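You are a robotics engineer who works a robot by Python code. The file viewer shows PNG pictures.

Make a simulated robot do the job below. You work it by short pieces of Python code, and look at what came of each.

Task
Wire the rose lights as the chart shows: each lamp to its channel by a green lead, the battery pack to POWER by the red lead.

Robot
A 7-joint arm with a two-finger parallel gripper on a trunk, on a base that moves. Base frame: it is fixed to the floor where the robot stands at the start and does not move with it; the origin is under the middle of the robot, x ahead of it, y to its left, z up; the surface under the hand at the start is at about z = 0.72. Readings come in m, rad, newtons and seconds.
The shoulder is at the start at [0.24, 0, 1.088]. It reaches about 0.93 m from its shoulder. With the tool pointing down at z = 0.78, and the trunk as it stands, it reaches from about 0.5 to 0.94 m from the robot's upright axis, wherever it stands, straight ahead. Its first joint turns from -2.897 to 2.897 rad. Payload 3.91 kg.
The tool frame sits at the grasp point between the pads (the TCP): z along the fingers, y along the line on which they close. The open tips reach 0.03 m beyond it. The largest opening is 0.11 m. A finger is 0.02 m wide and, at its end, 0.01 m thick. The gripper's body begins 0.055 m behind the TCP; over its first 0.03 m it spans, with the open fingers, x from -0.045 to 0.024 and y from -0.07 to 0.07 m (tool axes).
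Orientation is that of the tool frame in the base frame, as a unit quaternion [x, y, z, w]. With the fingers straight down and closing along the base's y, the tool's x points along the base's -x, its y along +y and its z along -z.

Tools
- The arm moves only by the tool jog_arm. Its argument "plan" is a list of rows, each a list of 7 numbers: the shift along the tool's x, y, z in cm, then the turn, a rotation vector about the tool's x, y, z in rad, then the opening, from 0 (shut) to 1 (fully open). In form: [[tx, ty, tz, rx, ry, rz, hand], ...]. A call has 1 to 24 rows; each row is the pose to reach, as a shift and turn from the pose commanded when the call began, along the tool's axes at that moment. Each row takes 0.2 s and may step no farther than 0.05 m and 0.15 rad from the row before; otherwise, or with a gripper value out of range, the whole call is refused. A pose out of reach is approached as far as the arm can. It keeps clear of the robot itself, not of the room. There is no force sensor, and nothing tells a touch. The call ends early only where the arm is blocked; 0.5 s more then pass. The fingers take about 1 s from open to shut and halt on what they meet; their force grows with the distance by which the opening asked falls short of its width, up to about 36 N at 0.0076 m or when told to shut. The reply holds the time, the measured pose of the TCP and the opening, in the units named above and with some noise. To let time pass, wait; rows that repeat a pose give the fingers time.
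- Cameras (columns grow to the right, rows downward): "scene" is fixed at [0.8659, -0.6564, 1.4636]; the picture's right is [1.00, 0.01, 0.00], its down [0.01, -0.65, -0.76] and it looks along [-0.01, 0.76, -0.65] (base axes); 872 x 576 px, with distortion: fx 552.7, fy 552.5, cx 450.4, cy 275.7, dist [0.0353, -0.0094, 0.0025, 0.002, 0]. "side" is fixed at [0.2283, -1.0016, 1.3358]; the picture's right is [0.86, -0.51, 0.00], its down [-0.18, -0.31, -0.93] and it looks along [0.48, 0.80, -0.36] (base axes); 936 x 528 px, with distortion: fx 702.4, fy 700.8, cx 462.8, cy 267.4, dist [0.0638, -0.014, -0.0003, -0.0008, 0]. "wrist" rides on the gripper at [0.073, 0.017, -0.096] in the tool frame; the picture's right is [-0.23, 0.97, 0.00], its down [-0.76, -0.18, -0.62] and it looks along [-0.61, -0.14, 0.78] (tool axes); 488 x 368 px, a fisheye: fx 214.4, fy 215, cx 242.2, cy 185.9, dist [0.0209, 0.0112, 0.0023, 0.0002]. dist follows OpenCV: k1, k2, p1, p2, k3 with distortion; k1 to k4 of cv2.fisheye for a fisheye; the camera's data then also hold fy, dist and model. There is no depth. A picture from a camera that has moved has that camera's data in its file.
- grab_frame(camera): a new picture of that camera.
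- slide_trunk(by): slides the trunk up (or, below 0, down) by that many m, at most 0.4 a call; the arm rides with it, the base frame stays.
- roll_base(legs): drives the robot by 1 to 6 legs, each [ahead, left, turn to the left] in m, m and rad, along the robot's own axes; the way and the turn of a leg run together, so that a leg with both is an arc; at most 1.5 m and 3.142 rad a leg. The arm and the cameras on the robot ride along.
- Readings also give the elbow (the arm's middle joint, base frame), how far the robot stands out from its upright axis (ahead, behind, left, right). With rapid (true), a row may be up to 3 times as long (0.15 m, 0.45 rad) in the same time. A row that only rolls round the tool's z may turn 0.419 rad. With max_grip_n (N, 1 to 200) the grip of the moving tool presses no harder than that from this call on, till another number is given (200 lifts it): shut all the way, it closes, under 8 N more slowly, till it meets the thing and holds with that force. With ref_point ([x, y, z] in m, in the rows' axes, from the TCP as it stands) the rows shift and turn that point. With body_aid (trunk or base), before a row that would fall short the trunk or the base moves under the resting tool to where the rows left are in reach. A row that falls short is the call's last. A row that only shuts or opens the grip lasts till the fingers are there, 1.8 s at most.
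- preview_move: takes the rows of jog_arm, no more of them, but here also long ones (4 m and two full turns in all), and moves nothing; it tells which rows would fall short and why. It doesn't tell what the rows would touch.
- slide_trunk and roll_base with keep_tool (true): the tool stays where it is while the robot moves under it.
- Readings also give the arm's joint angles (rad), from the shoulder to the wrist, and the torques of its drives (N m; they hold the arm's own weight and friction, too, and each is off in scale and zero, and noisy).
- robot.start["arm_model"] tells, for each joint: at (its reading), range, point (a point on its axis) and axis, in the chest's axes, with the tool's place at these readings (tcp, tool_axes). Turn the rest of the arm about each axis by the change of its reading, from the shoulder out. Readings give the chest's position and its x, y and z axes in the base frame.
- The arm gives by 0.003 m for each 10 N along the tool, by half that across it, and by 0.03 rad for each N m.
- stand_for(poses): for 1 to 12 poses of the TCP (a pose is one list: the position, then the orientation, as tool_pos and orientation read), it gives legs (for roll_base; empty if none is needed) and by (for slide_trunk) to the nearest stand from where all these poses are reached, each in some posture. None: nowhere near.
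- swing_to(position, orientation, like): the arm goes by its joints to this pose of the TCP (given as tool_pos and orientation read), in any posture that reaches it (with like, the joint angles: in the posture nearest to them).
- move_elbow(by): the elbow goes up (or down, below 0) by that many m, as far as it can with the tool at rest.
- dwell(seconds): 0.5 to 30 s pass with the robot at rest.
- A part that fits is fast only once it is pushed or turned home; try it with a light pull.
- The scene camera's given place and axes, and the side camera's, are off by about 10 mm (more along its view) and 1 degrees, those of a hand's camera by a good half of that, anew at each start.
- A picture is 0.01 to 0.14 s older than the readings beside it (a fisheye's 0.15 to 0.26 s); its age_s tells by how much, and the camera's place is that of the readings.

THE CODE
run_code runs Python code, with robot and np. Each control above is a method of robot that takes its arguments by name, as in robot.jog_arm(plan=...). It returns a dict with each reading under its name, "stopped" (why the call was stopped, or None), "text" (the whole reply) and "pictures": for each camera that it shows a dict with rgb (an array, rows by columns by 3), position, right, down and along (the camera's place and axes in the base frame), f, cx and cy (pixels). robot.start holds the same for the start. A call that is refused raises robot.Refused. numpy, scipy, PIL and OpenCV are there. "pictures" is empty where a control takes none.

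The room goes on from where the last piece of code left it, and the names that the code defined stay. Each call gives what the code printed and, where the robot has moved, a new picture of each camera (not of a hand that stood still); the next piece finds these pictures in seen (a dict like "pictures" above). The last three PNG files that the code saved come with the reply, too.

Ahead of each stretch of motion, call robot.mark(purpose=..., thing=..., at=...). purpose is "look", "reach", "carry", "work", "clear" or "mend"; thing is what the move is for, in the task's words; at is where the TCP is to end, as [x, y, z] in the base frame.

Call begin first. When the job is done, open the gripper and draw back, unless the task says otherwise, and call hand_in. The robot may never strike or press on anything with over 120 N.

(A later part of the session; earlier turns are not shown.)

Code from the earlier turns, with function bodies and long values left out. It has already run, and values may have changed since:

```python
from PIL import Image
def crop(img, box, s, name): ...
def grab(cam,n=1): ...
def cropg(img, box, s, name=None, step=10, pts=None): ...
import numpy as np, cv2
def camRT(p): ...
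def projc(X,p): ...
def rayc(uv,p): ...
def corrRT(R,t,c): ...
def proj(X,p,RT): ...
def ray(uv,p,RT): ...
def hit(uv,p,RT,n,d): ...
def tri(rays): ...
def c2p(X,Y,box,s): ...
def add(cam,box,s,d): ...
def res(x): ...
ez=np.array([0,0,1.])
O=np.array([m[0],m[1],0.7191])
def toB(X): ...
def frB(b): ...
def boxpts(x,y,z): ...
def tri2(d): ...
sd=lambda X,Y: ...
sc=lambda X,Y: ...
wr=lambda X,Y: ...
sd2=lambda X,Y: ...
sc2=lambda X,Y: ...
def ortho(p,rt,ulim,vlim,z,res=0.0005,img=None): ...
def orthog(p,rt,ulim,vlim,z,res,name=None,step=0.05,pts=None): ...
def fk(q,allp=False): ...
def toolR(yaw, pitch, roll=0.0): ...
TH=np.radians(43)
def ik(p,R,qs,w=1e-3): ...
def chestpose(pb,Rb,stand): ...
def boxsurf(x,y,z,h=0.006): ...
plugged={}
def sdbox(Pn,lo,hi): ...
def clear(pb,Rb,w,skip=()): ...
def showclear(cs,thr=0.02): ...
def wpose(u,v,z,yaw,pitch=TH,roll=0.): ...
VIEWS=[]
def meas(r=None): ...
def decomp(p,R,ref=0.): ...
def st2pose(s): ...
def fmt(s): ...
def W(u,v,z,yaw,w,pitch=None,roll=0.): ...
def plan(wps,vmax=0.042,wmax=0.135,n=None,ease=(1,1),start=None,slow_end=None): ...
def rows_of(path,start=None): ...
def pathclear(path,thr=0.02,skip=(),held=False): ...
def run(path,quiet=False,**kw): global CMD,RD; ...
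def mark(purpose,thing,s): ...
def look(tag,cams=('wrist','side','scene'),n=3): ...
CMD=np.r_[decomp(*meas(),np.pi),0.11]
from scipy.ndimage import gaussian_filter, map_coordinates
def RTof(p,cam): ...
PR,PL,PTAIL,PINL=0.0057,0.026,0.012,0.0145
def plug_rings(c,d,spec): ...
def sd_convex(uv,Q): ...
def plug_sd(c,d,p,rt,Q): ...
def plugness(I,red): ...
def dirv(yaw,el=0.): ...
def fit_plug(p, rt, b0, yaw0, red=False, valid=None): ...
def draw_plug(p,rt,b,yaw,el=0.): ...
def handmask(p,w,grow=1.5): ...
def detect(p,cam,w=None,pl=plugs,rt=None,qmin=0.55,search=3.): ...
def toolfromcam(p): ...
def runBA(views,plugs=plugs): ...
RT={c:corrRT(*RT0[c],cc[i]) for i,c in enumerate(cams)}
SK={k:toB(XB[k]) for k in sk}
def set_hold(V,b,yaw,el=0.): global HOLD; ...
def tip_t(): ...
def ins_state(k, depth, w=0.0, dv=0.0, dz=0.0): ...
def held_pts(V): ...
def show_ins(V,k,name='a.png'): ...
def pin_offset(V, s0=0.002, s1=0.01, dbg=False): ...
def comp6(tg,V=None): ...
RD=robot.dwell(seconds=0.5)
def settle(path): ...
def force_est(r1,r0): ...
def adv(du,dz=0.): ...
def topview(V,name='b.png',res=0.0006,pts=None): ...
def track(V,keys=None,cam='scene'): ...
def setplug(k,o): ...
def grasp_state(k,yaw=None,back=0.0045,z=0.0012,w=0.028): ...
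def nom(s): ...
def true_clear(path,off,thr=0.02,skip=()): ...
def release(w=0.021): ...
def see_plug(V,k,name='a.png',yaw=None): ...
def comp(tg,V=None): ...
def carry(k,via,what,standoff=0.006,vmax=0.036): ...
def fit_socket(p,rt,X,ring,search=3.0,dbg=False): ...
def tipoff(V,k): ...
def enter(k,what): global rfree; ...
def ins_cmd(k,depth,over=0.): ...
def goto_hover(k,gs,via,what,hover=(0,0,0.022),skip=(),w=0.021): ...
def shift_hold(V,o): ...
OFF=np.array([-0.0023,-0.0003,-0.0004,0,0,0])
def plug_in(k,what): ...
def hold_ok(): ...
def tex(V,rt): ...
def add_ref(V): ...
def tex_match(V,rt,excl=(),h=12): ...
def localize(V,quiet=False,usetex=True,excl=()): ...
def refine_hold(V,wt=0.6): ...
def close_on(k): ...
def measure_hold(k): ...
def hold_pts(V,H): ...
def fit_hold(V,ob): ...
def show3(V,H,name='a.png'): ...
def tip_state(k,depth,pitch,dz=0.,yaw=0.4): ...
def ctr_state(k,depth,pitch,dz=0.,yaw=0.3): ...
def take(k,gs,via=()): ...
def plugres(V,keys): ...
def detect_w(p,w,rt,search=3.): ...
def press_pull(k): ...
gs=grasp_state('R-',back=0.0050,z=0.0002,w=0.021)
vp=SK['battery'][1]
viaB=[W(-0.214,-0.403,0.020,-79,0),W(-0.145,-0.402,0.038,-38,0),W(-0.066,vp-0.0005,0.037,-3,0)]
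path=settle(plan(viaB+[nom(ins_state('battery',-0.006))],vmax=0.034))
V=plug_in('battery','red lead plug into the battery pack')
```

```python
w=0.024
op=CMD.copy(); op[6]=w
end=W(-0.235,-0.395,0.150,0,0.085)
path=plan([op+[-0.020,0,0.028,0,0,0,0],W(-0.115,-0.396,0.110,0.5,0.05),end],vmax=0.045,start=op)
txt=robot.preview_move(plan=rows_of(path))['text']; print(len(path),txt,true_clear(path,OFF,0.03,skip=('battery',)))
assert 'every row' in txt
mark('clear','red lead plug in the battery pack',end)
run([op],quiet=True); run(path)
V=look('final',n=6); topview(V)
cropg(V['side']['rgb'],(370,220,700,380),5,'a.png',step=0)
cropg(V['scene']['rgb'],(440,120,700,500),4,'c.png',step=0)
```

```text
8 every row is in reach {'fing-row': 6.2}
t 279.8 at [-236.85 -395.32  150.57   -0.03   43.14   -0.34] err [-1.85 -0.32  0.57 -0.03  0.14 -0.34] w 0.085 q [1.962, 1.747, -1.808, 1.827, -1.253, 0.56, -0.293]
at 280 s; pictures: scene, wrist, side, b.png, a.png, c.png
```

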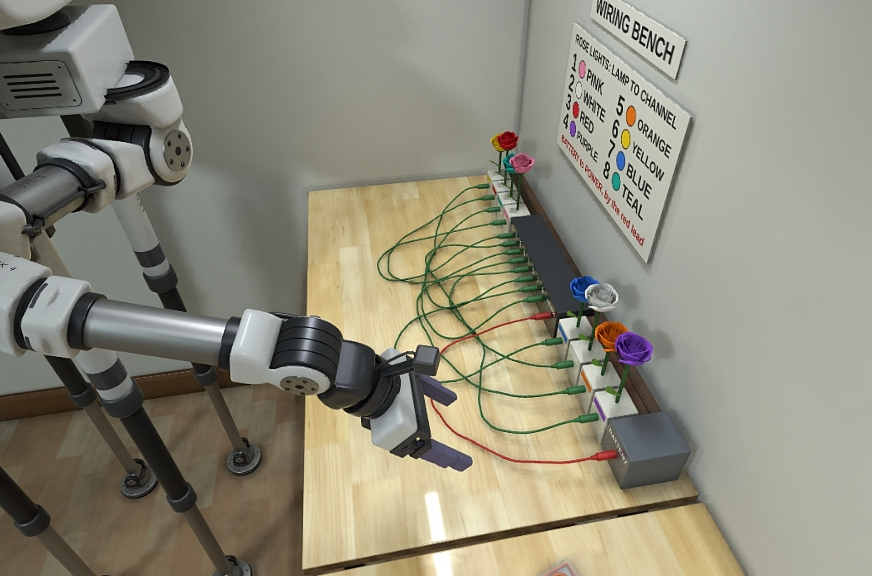

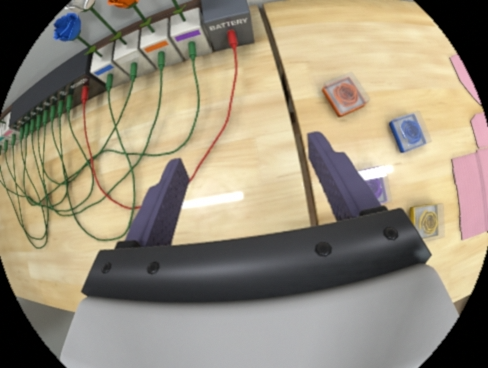

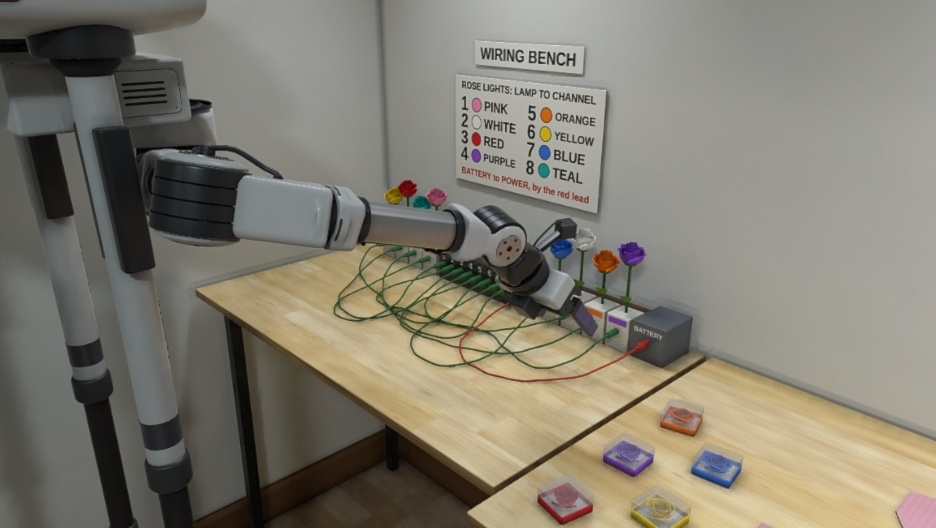

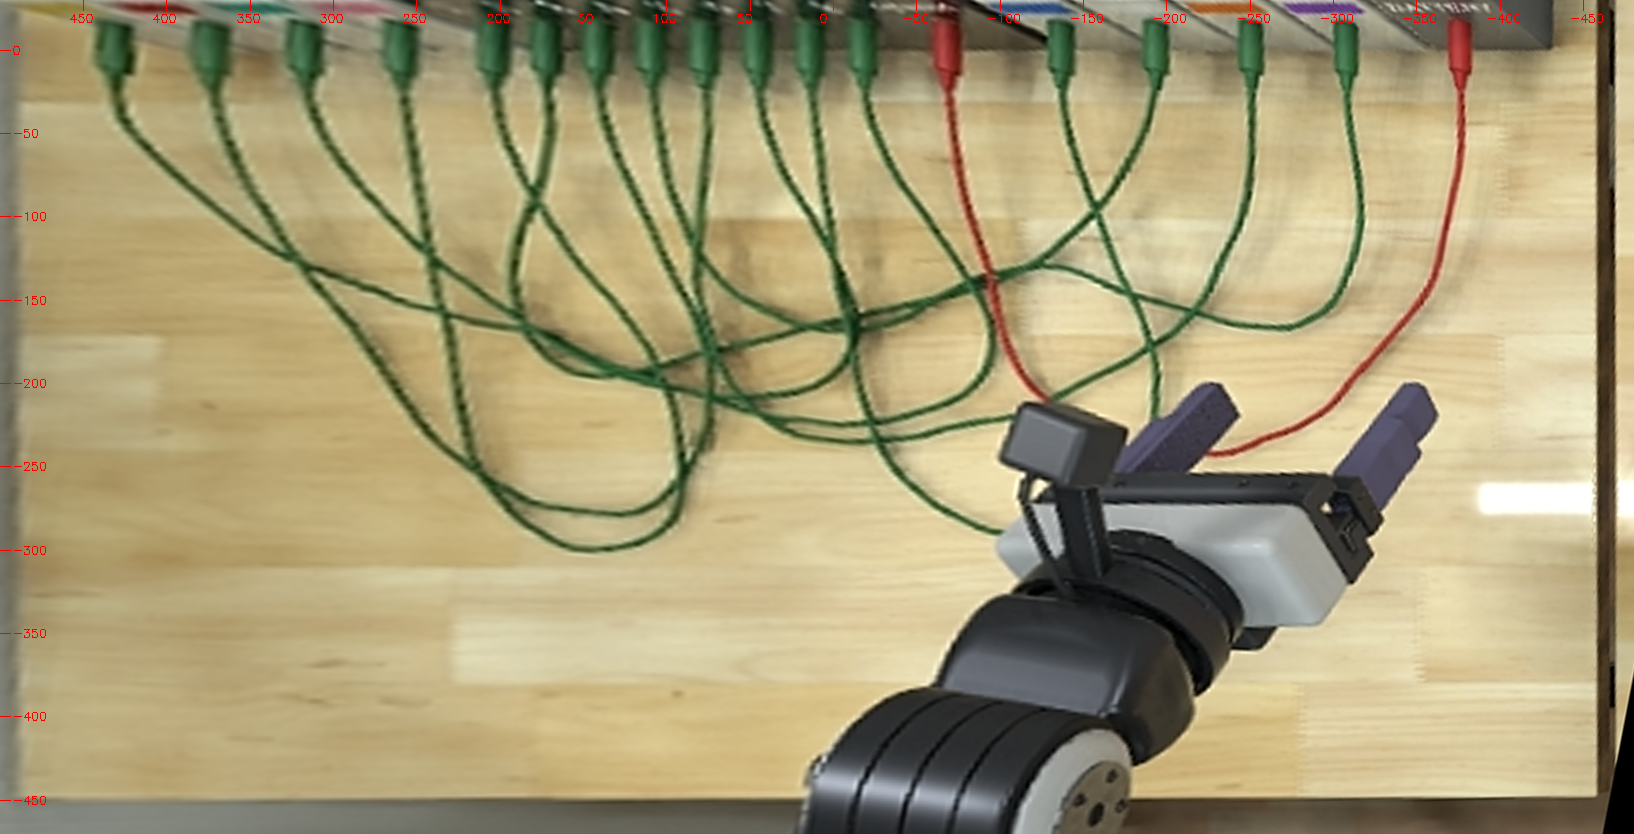

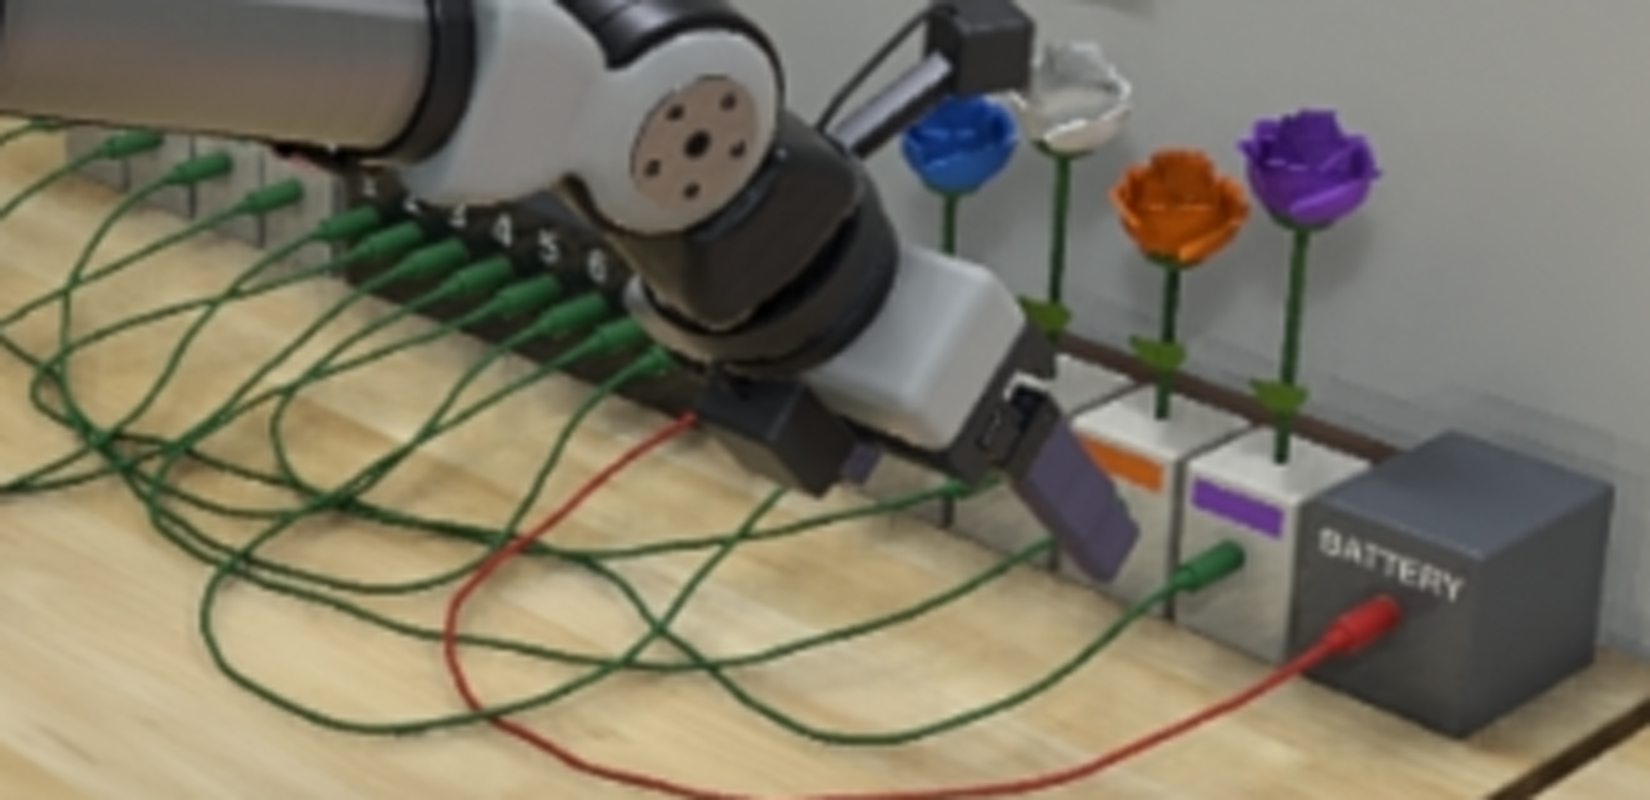

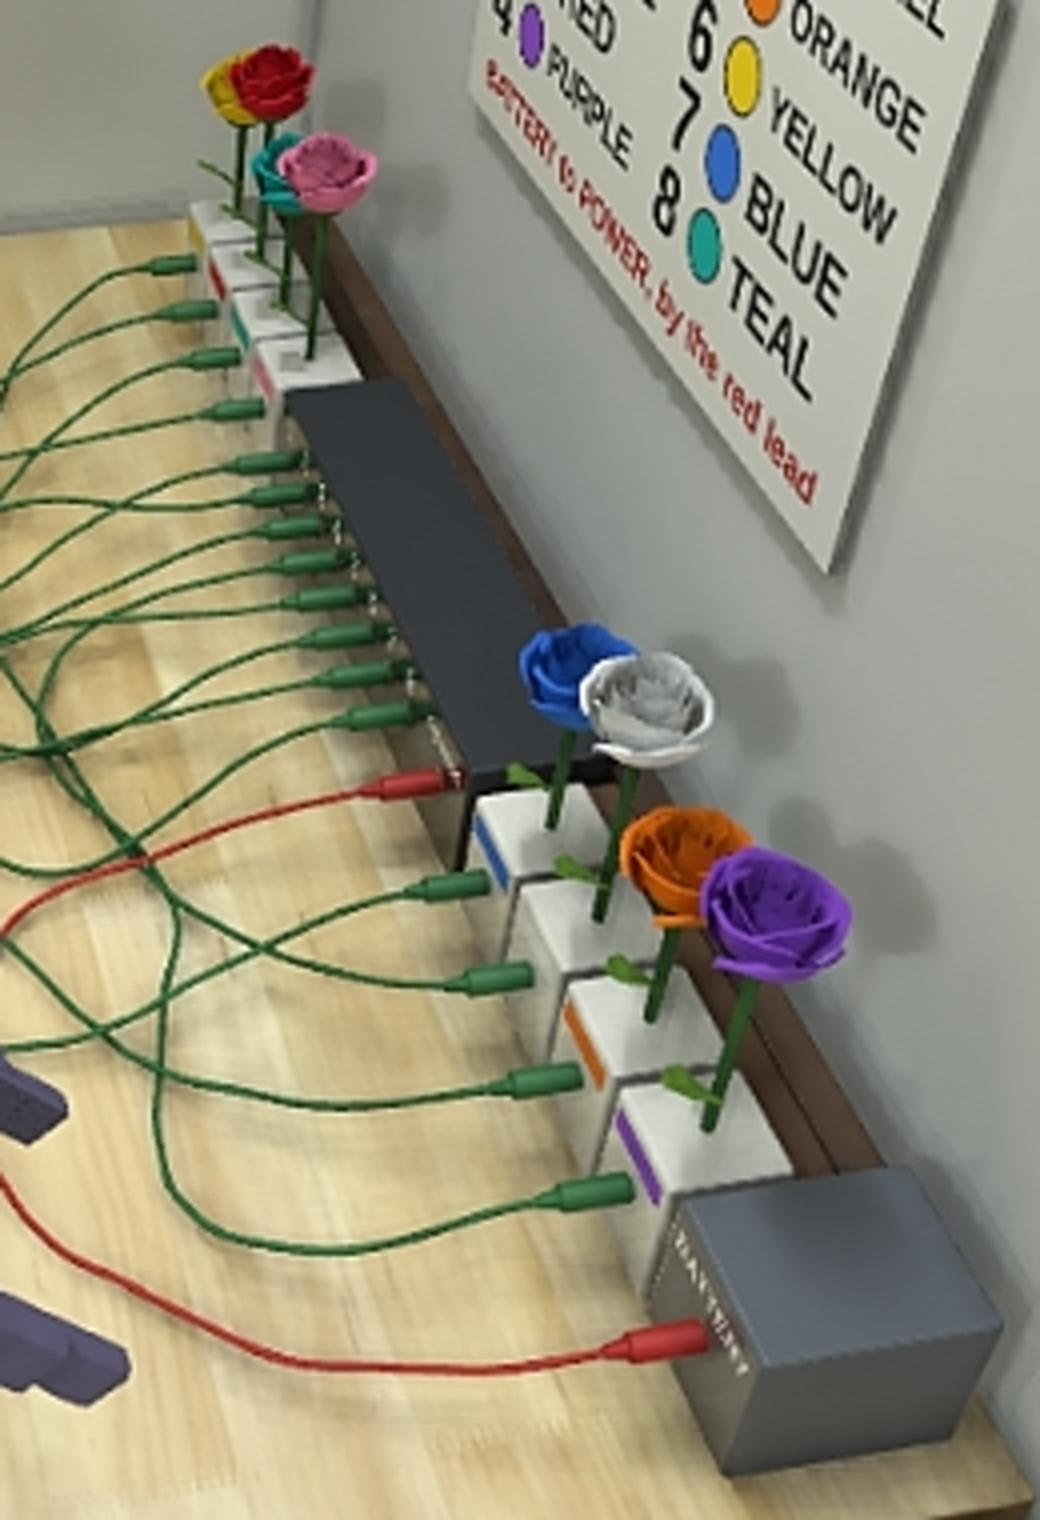

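```python
p=V['scene']; A_g=plugness(p['rgbf'],False); A_r=plugness(p['rgbf'],True)
res={}
for k in sorted(SK,key=lambda k:-SK[k][1]):
    red=k in('power','battery'); b=SK[k]+[-PL/2,0,0]
    # keep only pixels in front of the socket face, so that the mirror image in the glossy boxes does not count
    yy,xx=np.mgrid[:p['rgb'].shape[0],:p['rgb'].shape[1]]; c=proj(frB(b),p,RT['scene'])[0]
    val=np.zeros(yy.shape,bool); m=(abs(xx-c[0])<30)&(abs(yy-c[1])<15)
    X=toB(hit(np.stack([xx[m],yy[m]],1).astype(float),p,RT['scene'],ez,O[2]+SK[k][2])); val[m]=(X[:,0]<-0.008)&(abs(X[:,1]-SK[k][1])<0.016)
    o=fit_plug(p,RT['scene'],b,0.,red,val); res[k]=o
    print(k,plugged[k],'out by %.1f mm, side %.1f mm, yaw %.1f'%(-(o[0]-b)[0]*1e3,(o[0]-b)[1]*1e3,np.degrees(o[1])))
a=orthog(p,RT['scene'],(-0.06,0.015),(-0.03,0.40),0.0398,0.00026,None); b=orthog(p,RT['scene'],(-0.06,0.015),(-0.43,0.0),0.0398,0.00026,None)
a=np.asarray(a); b=np.asarray(b); n=min(a.shape[1],b.shape[1]); Image.fromarray(np.vstack([a[:,:n],b[:,:n]])).save('a.png')
s0=robot.start['pictures']['side']['rgb']; s1=V['side']['rgb']
Image.fromarray(np.vstack([s0[160:528,340:936],s1[160:528,340:936]])).resize((1192,1472),Image.LANCZOS).save('c.png')
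```

```text
yellow H+ out by -1.3 mm, side 1.3 mm, yaw 2.8
red C+ out by 0.7 mm, side 0.2 mm, yaw 2.3
teal E+ out by -0.1 mm, side 1.0 mm, yaw 2.9
pink B+ out by -0.5 mm, side 0.3 mm, yaw 2.0
c1 B- out by -0.7 mm, side 0.4 mm, yaw 0.4
c2 F+ out by -0.3 mm, side 0.6 mm, yaw 2.0
c3 C- out by -1.2 mm, side 1.3 mm, yaw 0.9
c4 G+ out by -0.9 mm, side 0.7 mm, yaw 1.6
c5 D+ out by -0.2 mm, side 0.9 mm, yaw 1.9
c6 H- out by 0.2 mm, side 0.1 mm, yaw 1.8
c7 A+ out by 0.4 mm, side 0.2 mm, yaw 1.0
c8 E- out by 0.1 mm, side 0.4 mm, yaw 3.5
power R+ out by 0.1 mm, side 0.4 mm, yaw 1.7
blue A- out by 0.1 mm, side 0.8 mm, yaw 2.5
white F- out by -0.0 mm, side 0.5 mm, yaw 1.0
orange D- out by 0.3 mm, side 0.4 mm, yaw 2.4
purple G- out by 1.7 mm, side -0.1 mm, yaw 1.0
battery R- out by 1.0 mm, side 0.0 mm, yaw 0.8
at 280 s; pictures: a.png, c.png
```

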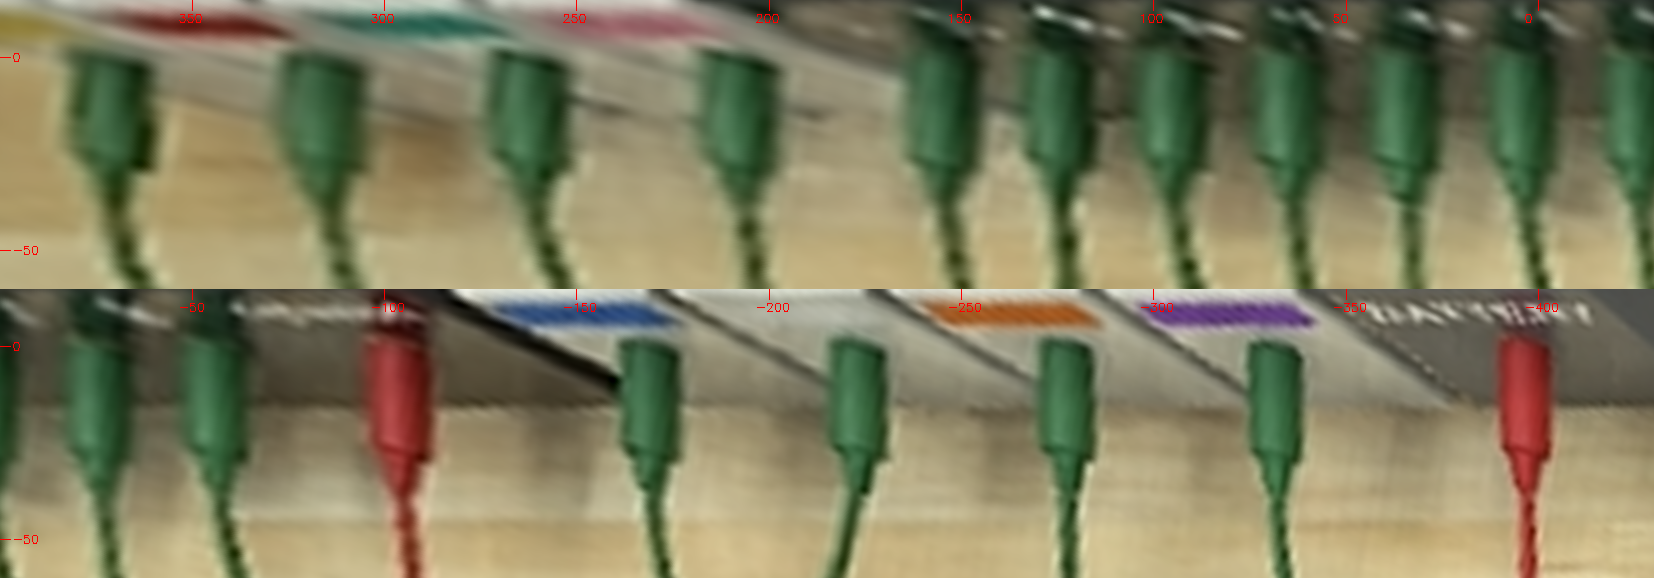

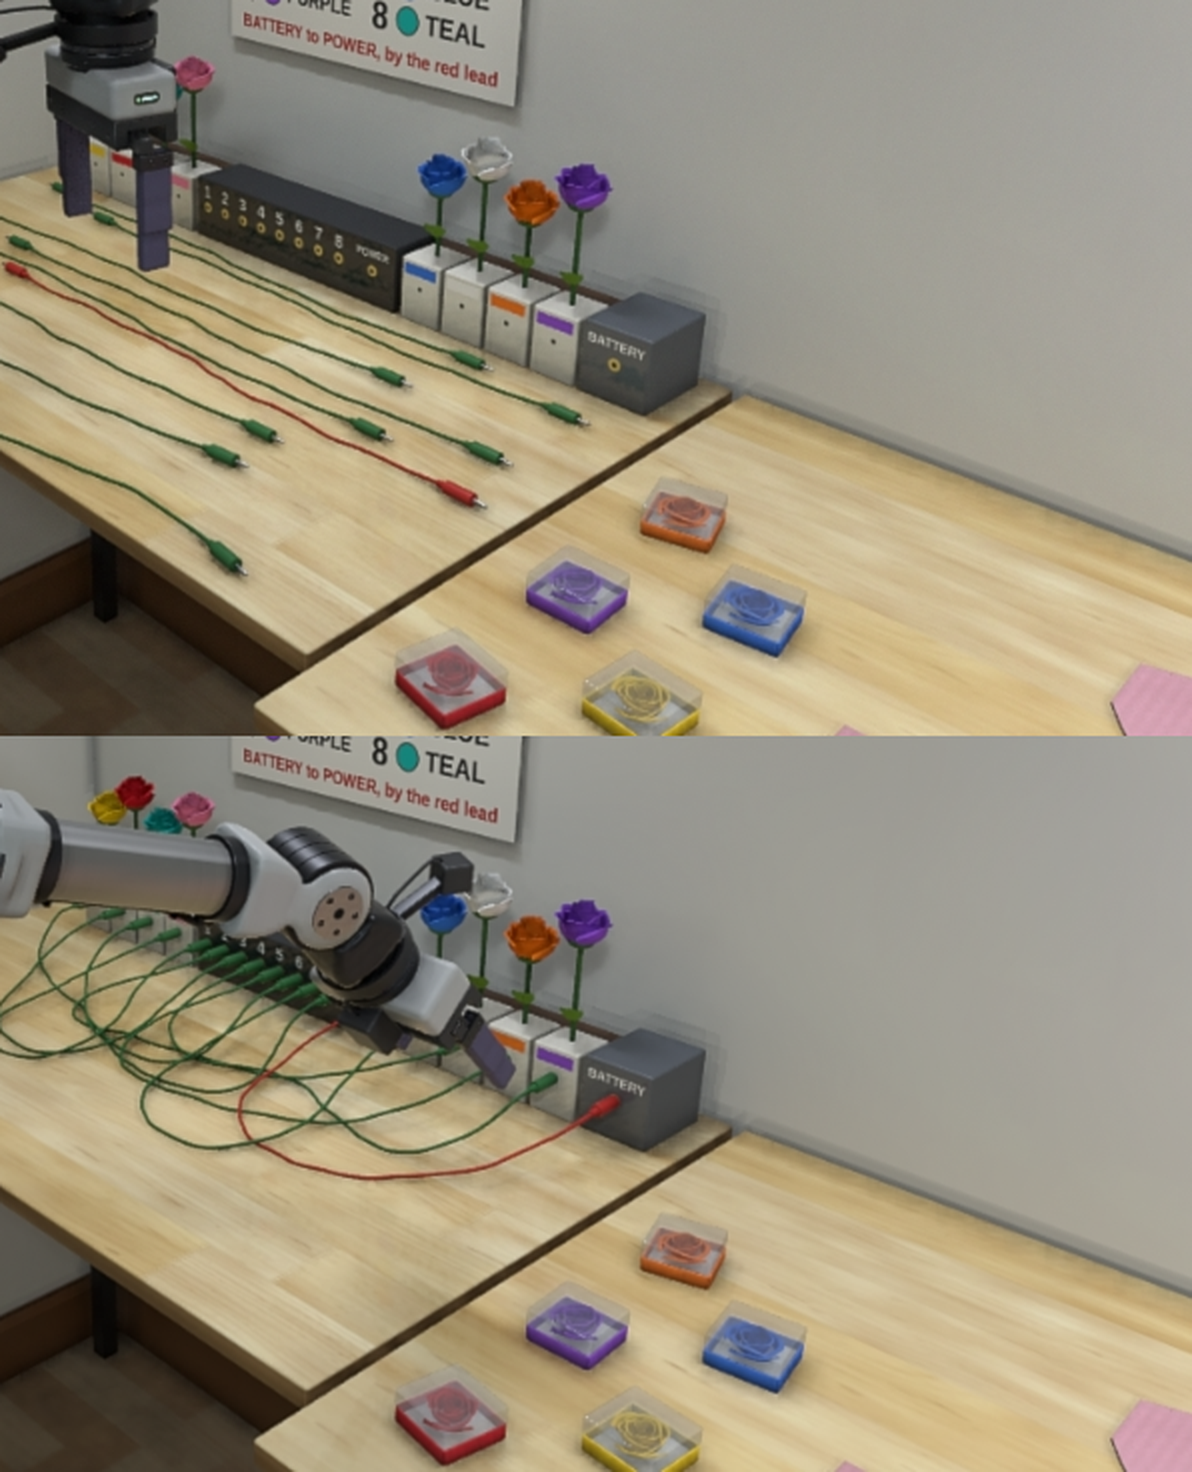

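```python
tags=[v['tag'] for v in VIEWS]; print([t for t in tags if 'purple' in t or 'white' in t])
for tag in ('prewhite','preorange','pullorange','preblue','pullblue','prebattery','inbattery','pullbattery'):
    L=[v for v in VIEWS if v['tag']==tag]
    if not L: continue
    Vx=L[-1]; ks=[k for k in ('blue','white','orange','purple') if abs(SK[k][1]-Vx['st'][1])>0.03]
    r=plugres(Vx,ks); print(tag,{k:(float(v[0][0]),float(v[0][1]),float(v[1]),v[2]) for k,v in r.items() if v[2]<0.11})
print({k:np.round(SK[k]*1e3,2) for k in ('blue','white','orange','purple','battery')})
ims=[]
for tag in ('pullpurple','pullwhite','pullorange','pullblue'):
    L=[v for v in VIEWS if v['tag']==tag]
    if L: ims.append(cropg(L[-1]['wrist']['rgb'],(215,115,275,190),7,None,step=10))
Image.fromarray(np.hstack(ims)).save('a.png')
Vx=[v for v in VIEWS if v['tag']=='prebattery'][-1]; Vy=[v for v in VIEWS if v['tag']=='preblue'][-1];Vz=[v for v in VIEWS if v['tag']=='preorange'][-1]
Image.fromarray(np.hstack([cropg(Vx['wrist']['rgb'],(30,105,190,205),5,None,step=20),cropg(Vz['wrist']['rgb'],(145,85,345,185),5,None,step=20)])).save('c.png')
```

```text
['prepurple', 'inpurple', 'homepurple', 'pullpurple', 'prewhite', 'prewhite2', 'inwhite', 'inwhite2', 'homewhite', 'homewhite2', 'regripwhite', 'homewhite3', 'pullwhite']
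prewhite {'purple': (-0.56, -0.73, -0.1, 0.087)}
preorange {'white': (-0.08, 0.3, 0.4, 0.065), 'purple': (-0.85, -0.21, 0.3, 0.071)}
pullorange {'white': (-0.11, 0.39, 0.1, 0.073), 'purple': (-0.95, -0.14, 0.2, 0.083)}
preblue {'white': (0.14, -0.09, -0.7, 0.072), 'orange': (0.2, -0.69, -0.4, 0.073), 'purple': (-0.41, -1.25, -1.1, 0.089)}
pullblue {'white': (-0.27, 1.52, -0.6, 0.081), 'orange': (-0.37, 1.31, -0.5, 0.068), 'purple': (-0.97, 1.32, -0.9, 0.08)}
prebattery {'blue': (0.2, 1.35, 2.2, 0.085), 'white': (0.44, 0.79, 1.9, 0.074), 'orange': (0.11, 0.53, 0.6, 0.062), 'purple': (-0.67, 0.08, 0.9, 0.069)}
inbattery {'blue': (0.11, 1.24, 2.2, 0.086), 'white': (0.37, 0.69, 1.9, 0.074), 'orange': (0.45, 0.62, 1.4, 0.066), 'purple': (-0.05, 0.34, 1.4, 0.076)}
pullbattery {'blue': (0.36, 1.15, 2.6, 0.097), 'white': (0.12, 0.69, 1.8, 0.079), 'orange': (0.43, 0.67, 1.3, 0.073), 'purple': (-0.06, 0.29, 1.3, 0.074)}
{'blue': array([  -0.02, -169.09,   39.8 ]), 'white': array([  -0.01, -223.12,   39.8 ]), 'orange': array([  -0.04, -277.17,   39.8 ]), 'purple': array([  -0.07, -331.3 ,   39.8 ]), 'battery': array([   0.25, -396.48,   39.8 ])}
at 280 s; pictures: a.png, c.png
```

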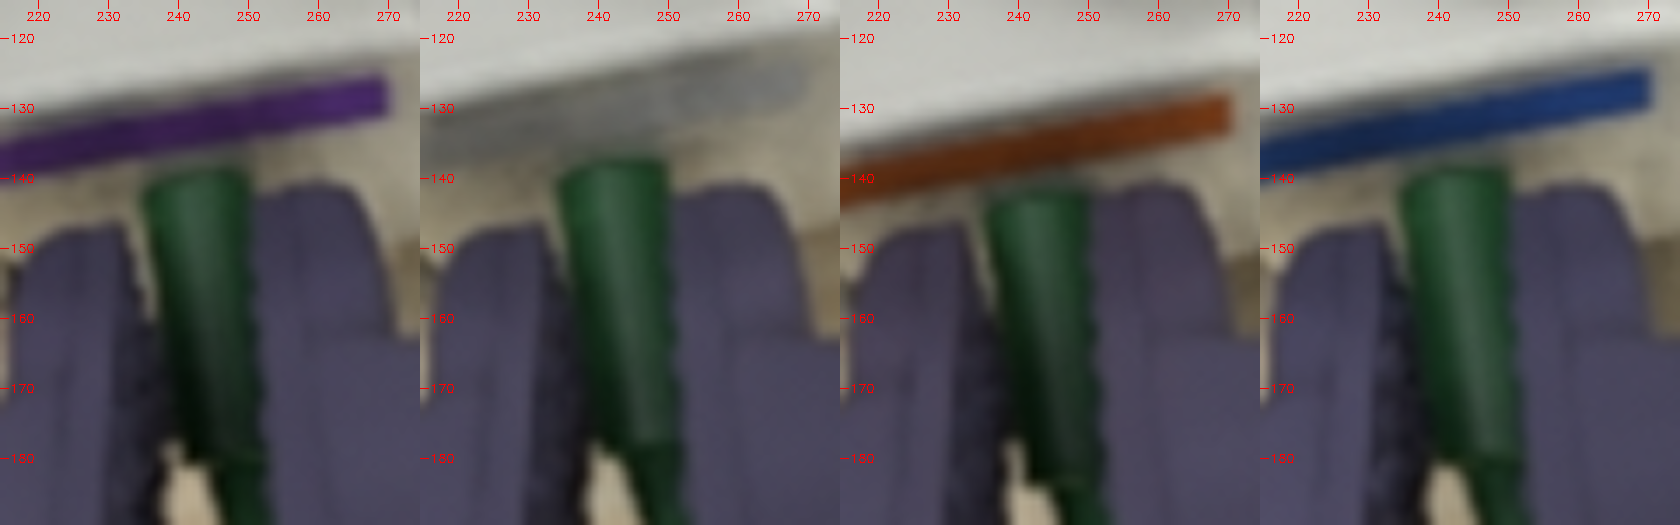

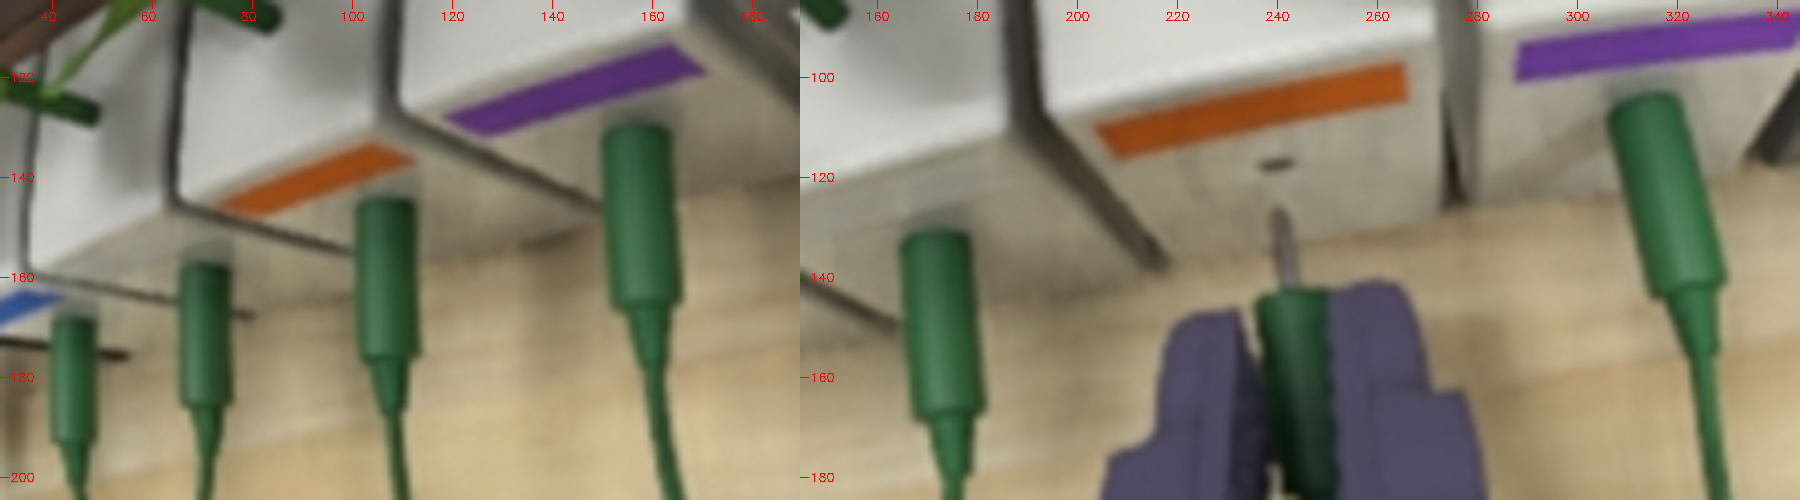

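```python
def last(tag): return [v for v in VIEWS if v['tag']==tag][-1]
def gap(Vx,k):
    im=Vx['wrist']['rgbf'] if 'rgbf' in Vx['wrist'] else Vx['wrist']['rgb'].astype(float)
    g=np.asarray(Vx['wrist']['rgb']).astype(float); out=[]
    # stripe's lower edge beside the plug, and the plug's rear shoulder / front rim
    sat=g.max(2)-g.min(2); L=g.sum(2)
    ys=[]
    for x in (222,226,260,264):
        col=L[118:150,x]; i0=int(np.argmin(col[:int(26-(x-222)*0.16)])); d=np.diff(col)[i0:i0+7]; d=np.clip(d,0,None); j=int(d.argmax()); s=slice(max(j-1,0),j+2)
        ys.append(118+i0+0.5+(d[s]*np.arange(len(d))[s]).sum()/d[s].sum())
    st=np.polyval(np.polyfit([222,226,260,264],ys,1),243)
    A=plugness(Vx['wrist']['rgbf'],False)[:,240:246].mean(1); y=np.arange(130,150); a=A[130:150]; top=a[14:].mean()
    rim=np.interp(0.6*top,np.maximum.accumulate(a),y)
    return round(st,2),round(rim,2),round(rim-st,2)
for k in ('purple','orange','blue','teal','red','pink'):
    print(k,[ (t,tuple(map(float,gap(last(t+k),k)))) for t in ('home','pull')])
i0=tags.index('pullpurple')
def scenefit(p,k):
    b=SK[k]+[-PL/2,0,0]; o=fit_plug(p,RT['scene'],b,0.,k in('power','battery')); return round(-(o[0]-b)[0]*1e3,2),round(o[2],2)
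for v in VIEWS[i0+1:]:
    if 'scene' in v and v['tag'].startswith(('hover','final')): print(v['tag'],{k:scenefit(v['scene'],k) for k in ('purple','orange','white','blue') if tags.index('pull'+k)<VIEWS.index(v) } if False else '',end='')
for i,v in enumerate(VIEWS):
    if i>i0 and 'scene' in v and v['tag'].startswith(('hover','final')): print(v['tag'],{k:tuple(map(float,scenefit(v['scene'],k))) for k in ('purple','orange','white','blue') if tags.index('pull'+k)<i})
print(np.round(last('homepurple')['st'][:3]*1e3,2),np.round(last('pullpurple')['st'][:3]*1e3,2),fmt(last('prepurple')['off']),fmt(last('homepurple')['off']),fmt(last('pullpurple')['off']))
print(force_est(last('homepurple')['rd'],last('prepurple')['rd']),force_est(last('pullpurple')['rd'],last('prepurple')['rd']))
```

```text
purple [('home', (135.91, 138.96, 3.05)), ('pull', (135.83, 139.01, 3.18))]
orange [('home', (139.2, 141.62, 2.42)), ('pull', (139.19, 141.6, 2.41))]
blue [('home', (135.65, 130.14, -5.51)), ('pull', (135.37, 130.0, -5.37))]
teal [('home', (135.54, 130.0, -5.54)), ('pull', (135.69, 130.0, -5.69))]
red [('home', (139.38, 141.66, 2.28)), ('pull', (139.31, 141.56, 2.25))]
pink [('home', (133.44, 136.44, 3.0)), ('pull', (133.78, 136.8, 3.02))]
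hoverF+ hoverF- hoverE- hoverE+ hoverD+ hoverD- hoverR+ hoverC- hoverC+ hoverA+ hoverA- hoverB- hoverB+ hoverR- final hoverF+ {'purple': (1.04, 0.07)}
hoverF- {'purple': (0.96, 0.07)}
hoverE- {'purple': (0.94, 0.07), 'white': (0.32, 0.07)}
hoverE+ {'purple': (1.06, 0.07), 'white': (0.29, 0.08)}
hoverD+ {'purple': (1.04, 0.07), 'white': (0.28, 0.07)}
hoverD- {'purple': (0.98, 0.07), 'white': (0.25, 0.07)}
hoverR+ {'purple': (1.03, 0.07), 'orange': (0.46, 0.07), 'white': (0.25, 0.08)}
hoverC- {'purple': (1.05, 0.07), 'orange': (0.45, 0.07), 'white': (0.21, 0.08)}
hoverC+ {'purple': (1.05, 0.07), 'orange': (0.45, 0.07), 'white': (0.24, 0.08)}
hoverA+ {'purple': (1.06, 0.07), 'orange': (0.44, 0.07), 'white': (0.23, 0.08)}
hoverA- {'purple': (1.07, 0.07), 'orange': (0.44, 0.07), 'white': (0.09, 0.07)}
hoverB- {'purple': (1.06, 0.07), 'orange': (0.45, 0.07), 'white': (0.15, 0.08), 'blue': (-7.38, 0.26)}
hoverB+ {'purple': (1.04, 0.07), 'orange': (0.44, 0.07), 'white': (0.18, 0.07), 'blue': (-7.39, 0.26)}
hoverR- {'purple': (1.06, 0.07), 'orange': (0.43, 0.07), 'white': (0.22, 0.07), 'blue': (-7.43, 0.26)}
final {'purple': (1.06, 0.07), 'orange': (0.47, 0.08), 'white': (0.09, 0.07), 'blue': (-7.45, 0.26)}
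[ -19.46 -331.93   35.78] [ -19.39 -331.88   35.51] [-2.24 -0.47 -0.59 -0.04 -0.03 -0.16] [-6.93 -1.04  1.   -0.03 -0.3  -0.15] [ 0.35 -1.   -1.65 -0.23  0.17 -0.44]
[11.2 -2.7 -2.7] [-6.4  1.2  2.5]
at 280 s; pictures: none, as the robot has not moved
```

```python
def edge_u(Vx,k,z,ulim,vs,sign,chan=None):
    # u of the strongest edge along u, in the plane at height z
    p=Vx['wrist']; g=np.asarray(p['rgb']).astype(float); L=g.sum(2) if chan is None else chan(p)
    us=np.arange(ulim[0],ulim[1],0.00005); out=[]
    for v in vs:
        X=frB(np.stack([us,np.full_like(us,SK[k][1]+v),np.full_like(us,z)],1)); uv=proj(X,p,Vx['rt'])
        a=gaussian_filter(map_coordinates(L,[uv[:,1],uv[:,0]],order=3),5); d=np.gradient(a)*sign; j=int(d[10:-10].argmax())+10
        wgt=np.clip(d-0.5*d[j],0,None)*(abs(np.arange(len(d))-j)<22); out.append((wgt*us).sum()/wgt.sum())
    return np.mean(out)*1e3
G=lambda p:plugness(p['rgbf'],False)
for tag,ks in [(t+k,[k]) for k in ('yellow','red','teal','pink','blue','white','orange','purple') for t in ('home','pull')]+[('preorange',['white','purple']),('pullorange',['white','purple']),('prebattery',['white','orange','purple']),('pullbattery',['orange','purple']),('prepink',['teal','red']),('prered',['yellow','teal'])]:
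    if tag not in tags: continue
    Vx=last(tag); s=''
    for k in ks:
        top=edge_u(Vx,k,0.070,(-0.004,0.004),(-0.017,-0.013,0.013,0.017),+1)
        rim=edge_u(Vx,k,0.0398+0.0057,(-0.005,0.003),(-0.001,0,0.001),-1,G)
        s+='  %s top edge %.2f rim %.2f diff %.2f'%(k,top,rim,rim-top)
    print(tag,s)
```

```text
homered   red top edge -0.27 rim 0.27 diff 0.53
pullred   red top edge -0.44 rim 0.20 diff 0.65
hometeal   teal top edge -0.38 rim -0.03 diff 0.35
pullteal   teal top edge -0.94 rim -0.13 diff 0.81
homepink   pink top edge -0.39 rim -0.20 diff 0.19
pullpink   pink top edge -0.39 rim -0.06 diff 0.33
homeblue   blue top edge -1.72 rim -0.13 diff 1.59
pullblue   blue top edge -0.95 rim -0.39 diff 0.55
homewhite   white top edge 0.04 rim -1.31 diff -1.35
pullwhite   white top edge 0.11 rim -0.02 diff -0.13
homeorange   orange top edge -0.01 rim 0.42 diff 0.43
pullorange   orange top edge -0.81 rim 0.29 diff 1.10
homepurple   purple top edge -0.58 rim 0.13 diff 0.71
pullpurple   purple top edge -1.16 rim 0.08 diff 1.24
preorange   white top edge -1.38 rim -0.31 diff 1.07  purple top edge -2.40 rim -1.07 diff 1.33
pullorange   white top edge -0.80 rim -0.53 diff 0.27  purple top edge -2.14 rim -1.22 diff 0.91
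prebattery   white top edge -1.02 rim -0.51 diff 0.51  orange top edge -2.87 rim -0.29 diff 2.58  purple top edge -2.61 rim -1.03 diff 1.58
pullbattery   orange top edge -1.59 rim 0.18 diff 1.77  purple top edge -1.49 rim -0.40 diff 1.09
prepink   teal top edge -2.18 rim -0.18 diff 2.00  red top edge -2.63 rim -0.55 diff 2.08
prered   yellow top edge -1.07 rim -0.52 diff 0.55  teal top edge -2.05 rim -0.34 diff 1.71
at 280 s; pictures: none, as the robot has not moved
```

```python
def rear(p,rt,k,w=None):
    red=k in('power','battery'); b=SK[k]+[-PL/2,0,0]; c=proj(frB(b),p,rt)[0]; H,Wd=p['rgb'].shape[:2]
    if not(15<c[0]<Wd-15 and 15<c[1]<H-15): return None
    yy,xx=np.mgrid[:H,:Wd]; val=np.zeros(yy.shape,bool); m=(abs(xx-c[0])<45)&(abs(yy-c[1])<45)
    X=toB(hit(np.stack([xx[m],yy[m]],1).astype(float),p,rt,ez,O[2]+SK[k][2])); val[m]=(X[:,0]<-0.008)&(abs(X[:,1]-SK[k][1])<0.017)
    if w is not None:
        hm=handmask(p,w,2)
        if (val&~hm&(xx>=0))[m][X[:,0]>-0.036].sum()>8: return None
        val&=hm
    o=fit_plug(p,rt,b,0.,red,val)
    return None if o is None or o[2]>0.11 else round(-(o[0]-b)[0]*1e3,2)
order=sorted(SK,key=lambda k:-SK[k][1]); T={k:[] for k in order}
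V=localize(last('final'))
for i,v in enumerate(VIEWS):
    if 'rt' not in v or not v['tag'].startswith(('pre','pull','in','final')): continue
    for k in order:
        if 'pull'+k in tags and tags.index('pull'+k)<i and not v['tag'].endswith(k) and abs(SK[k][1]-v['st'][1])<0.125:
            r=rear(v['wrist'],v['rt'],k,v['rd']['width'])
            if r is not None: T[k].append(float(r))
for k in order: print(k,len(T[k]),np.round(np.median(T[k]),2) if T[k] else None,T[k][-7:])
S=grab('scene',16); S2=grab('side',16)
print({k:rear(S,RT['scene'],k) for k in order})
print({k:scenefit(S,k) for k in ('yellow','red','teal','pink','white','orange','purple','battery')})
for k in('purple','battery'):
    b=SK[k]+[-PL/2,0,0]; o=fit_plug(S2,RT['side'],b,0.,k=='battery'); print('side',k,np.round((o[0]-b)*1e3,2),round(o[2],3))
print(plugres(V,['white','orange','purple','battery']))
```

```text
final vis [-240.09 -395.51  149.23   -0.07   43.2    -0.25] off [-5.09 -0.51 -0.77 -0.07  0.2  -0.25] sd [0.37 0.42 0.56] rms 0.26 3 marks, 88 grain 0.34
yellow 0 None []
red 3 0.57 [0.45, 0.57, 0.63]
teal 9 0.51 [0.9, 0.25, 0.48, 0.77, 0.29, 0.65, 0.51]
pink 0 None []
c1 3 0.73 [0.3, 0.73, 0.87]
c2 7 0.83 [0.76, 1.03, 0.83, 1.06, 0.67, 0.84, 0.81]
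c3 9 0.82 [1.21, 0.69, 0.57, 0.68, 0.86, 1.06, 1.25]
c4 13 0.91 [0.91, 0.85, 1.0, 1.13, 0.91, 0.51, 0.78]
c5 9 0.72 [1.02, 0.4, 0.57, 0.67, 0.8, 0.79, 1.02]
c6 16 1.06 [1.24, 0.74, 1.04, 0.9, 0.89, 1.14, 1.37]
c7 0 None []
c8 9 1.21 [1.05, 1.39, 0.87, 1.21, 0.91, 1.35, 1.56]
power 6 0.93 [0.84, 0.92, 0.95, 0.56, 0.94, 1.38]
blue 0 None []
white 8 0.91 [0.97, 0.84, 0.95, 0.87, 0.72, 1.1, 1.27]
orange 7 0.7 [0.71, 1.19, 1.25, 0.7, 0.52, 0.27, 0.29]
purple 12 1.58 [1.78, 1.97, 2.09, 1.3, 0.85, 0.46, 1.26]
battery 1 0.35 [0.35]
{'yellow': np.float64(0.98), 'red': np.float64(0.76), 'teal': np.float64(-0.13), 'pink': np.float64(-0.56), 'c1': np.float64(-0.67), 'c2': np.float64(-0.52), 'c3': np.float64(-1.17), 'c4': np.float64(-0.94), 'c5': np.float64(-0.26), 'c6': np.float64(0.17), 'c7': np.float64(0.36), 'c8': np.float64(0.01), 'power': np.float64(0.14), 'blue': np.float64(0.08), 'white': np.float64(-0.03), 'orange': np.float64(0.34), 'purple': np.float64(1.65), 'battery': np.float64(0.99)}
{'yellow': (np.float64(-0.8), 0.08), 'red': (np.float64(-0.13), 0.09), 'teal': (np.float64(-1.03), 0.19), 'pink': (np.float64(0.03), 0.08), 'white': (np.float64(0.09), 0.07), 'orange': (np.float64(0.47), 0.08), 'purple': (np.float64(1.06), 0.07), 'battery': (np.float64(0.09), 0.1)}
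side purple [-2.04 -0.23  0.  ] 0.094
side battery [-1.44 -0.23  0.  ] 0.084
{'white': (array([0.12, 1.11]), np.float64(-1.2), 0.087), 'orange': (array([0.08, 0.48]), np.float64(-0.3), 0.078), 'purple': (array([-1.08,  0.1 ]), np.float64(0.4), 0.077), 'battery': (array([-0.52,  0.13]), np.float64(0.4), 0.087)}
at 280 s; pictures: none, as the robot has not moved
```

```python
w=0.021
gp=np.array([-0.0137-0.0060,SK['purple'][1],SK['purple'][2]-0.0055,0,TH,0,w])
hov=gp+[-0.013,0,0.020,0,0,0,0]
path=settle(plan([W(-0.085,-0.338,0.088,0,0.024),nom(hov)],vmax=0.042))
txt=robot.preview_move(plan=rows_of(list(path)+[nom(gp)]))['text']; print(len(path),txt,true_clear(list(path)+[nom(gp)],OFF,0.03,skip=('purple',)))
assert 'every row' in txt
mark('mend','green lead plug in the purple lamp',gp); run(path)
V=localize(look('hoverP',n=4))
p=V['wrist']; val=handmask(p,V['rd']['width']+0.002,2)
b=SK['purple']+[-PL/2,0,0]; o=fit_plug(p,V['rt'],b,0.,False,val); print('purple',np.round((o[0]-b)*1e3,2),np.degrees(o[1]).round(1),round(o[2],3))
print(plugres(V,['white','orange','battery']),{k:rear(p,V['rt'],k,V['rd']['width']) for k in('white','orange','battery')})
Image.fromarray(np.hstack([cropg(p['rgb'],(150,70,350,210),8,None,step=20,pts=None)])).save('a.png')
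```

```text
10 every row is in reach {'body-rose': 29.0, 'fing-row': 5.1, 'fing-rose': 28.9, 'fing-plug': 22.7}
t 282.0 at [ -32.55 -331.11   56.55    0.24   43.03    0.06] err [-2.15 -0.11  1.84  0.24  0.03  0.06] w 0.0219 q [1.358, 1.635, -2.004, 1.421, -1.475, 0.405, 0.058]
hoverP vis [ -34.58 -331.54   54.09    0.09   42.86   -0.09] off [-4.18 -0.54 -0.61  0.09 -0.14 -0.09] sd [0.27 0.43 0.7 ] rms 0.12 3 marks, 6 grain 0.33
purple [-0.44  0.06  0.  ] 0.8 0.075
{'white': (array([0.26, 0.51]), np.float64(0.1), 0.07), 'orange': (array([0.26, 0.29]), np.float64(0.3), 0.059), 'battery': (array([0.46, 0.11]), np.float64(0.1), 0.09)} {'white': np.float64(0.53), 'orange': None, 'battery': np.float64(0.81)}
at 282 s; pictures: scene, wrist, side, a.png
```

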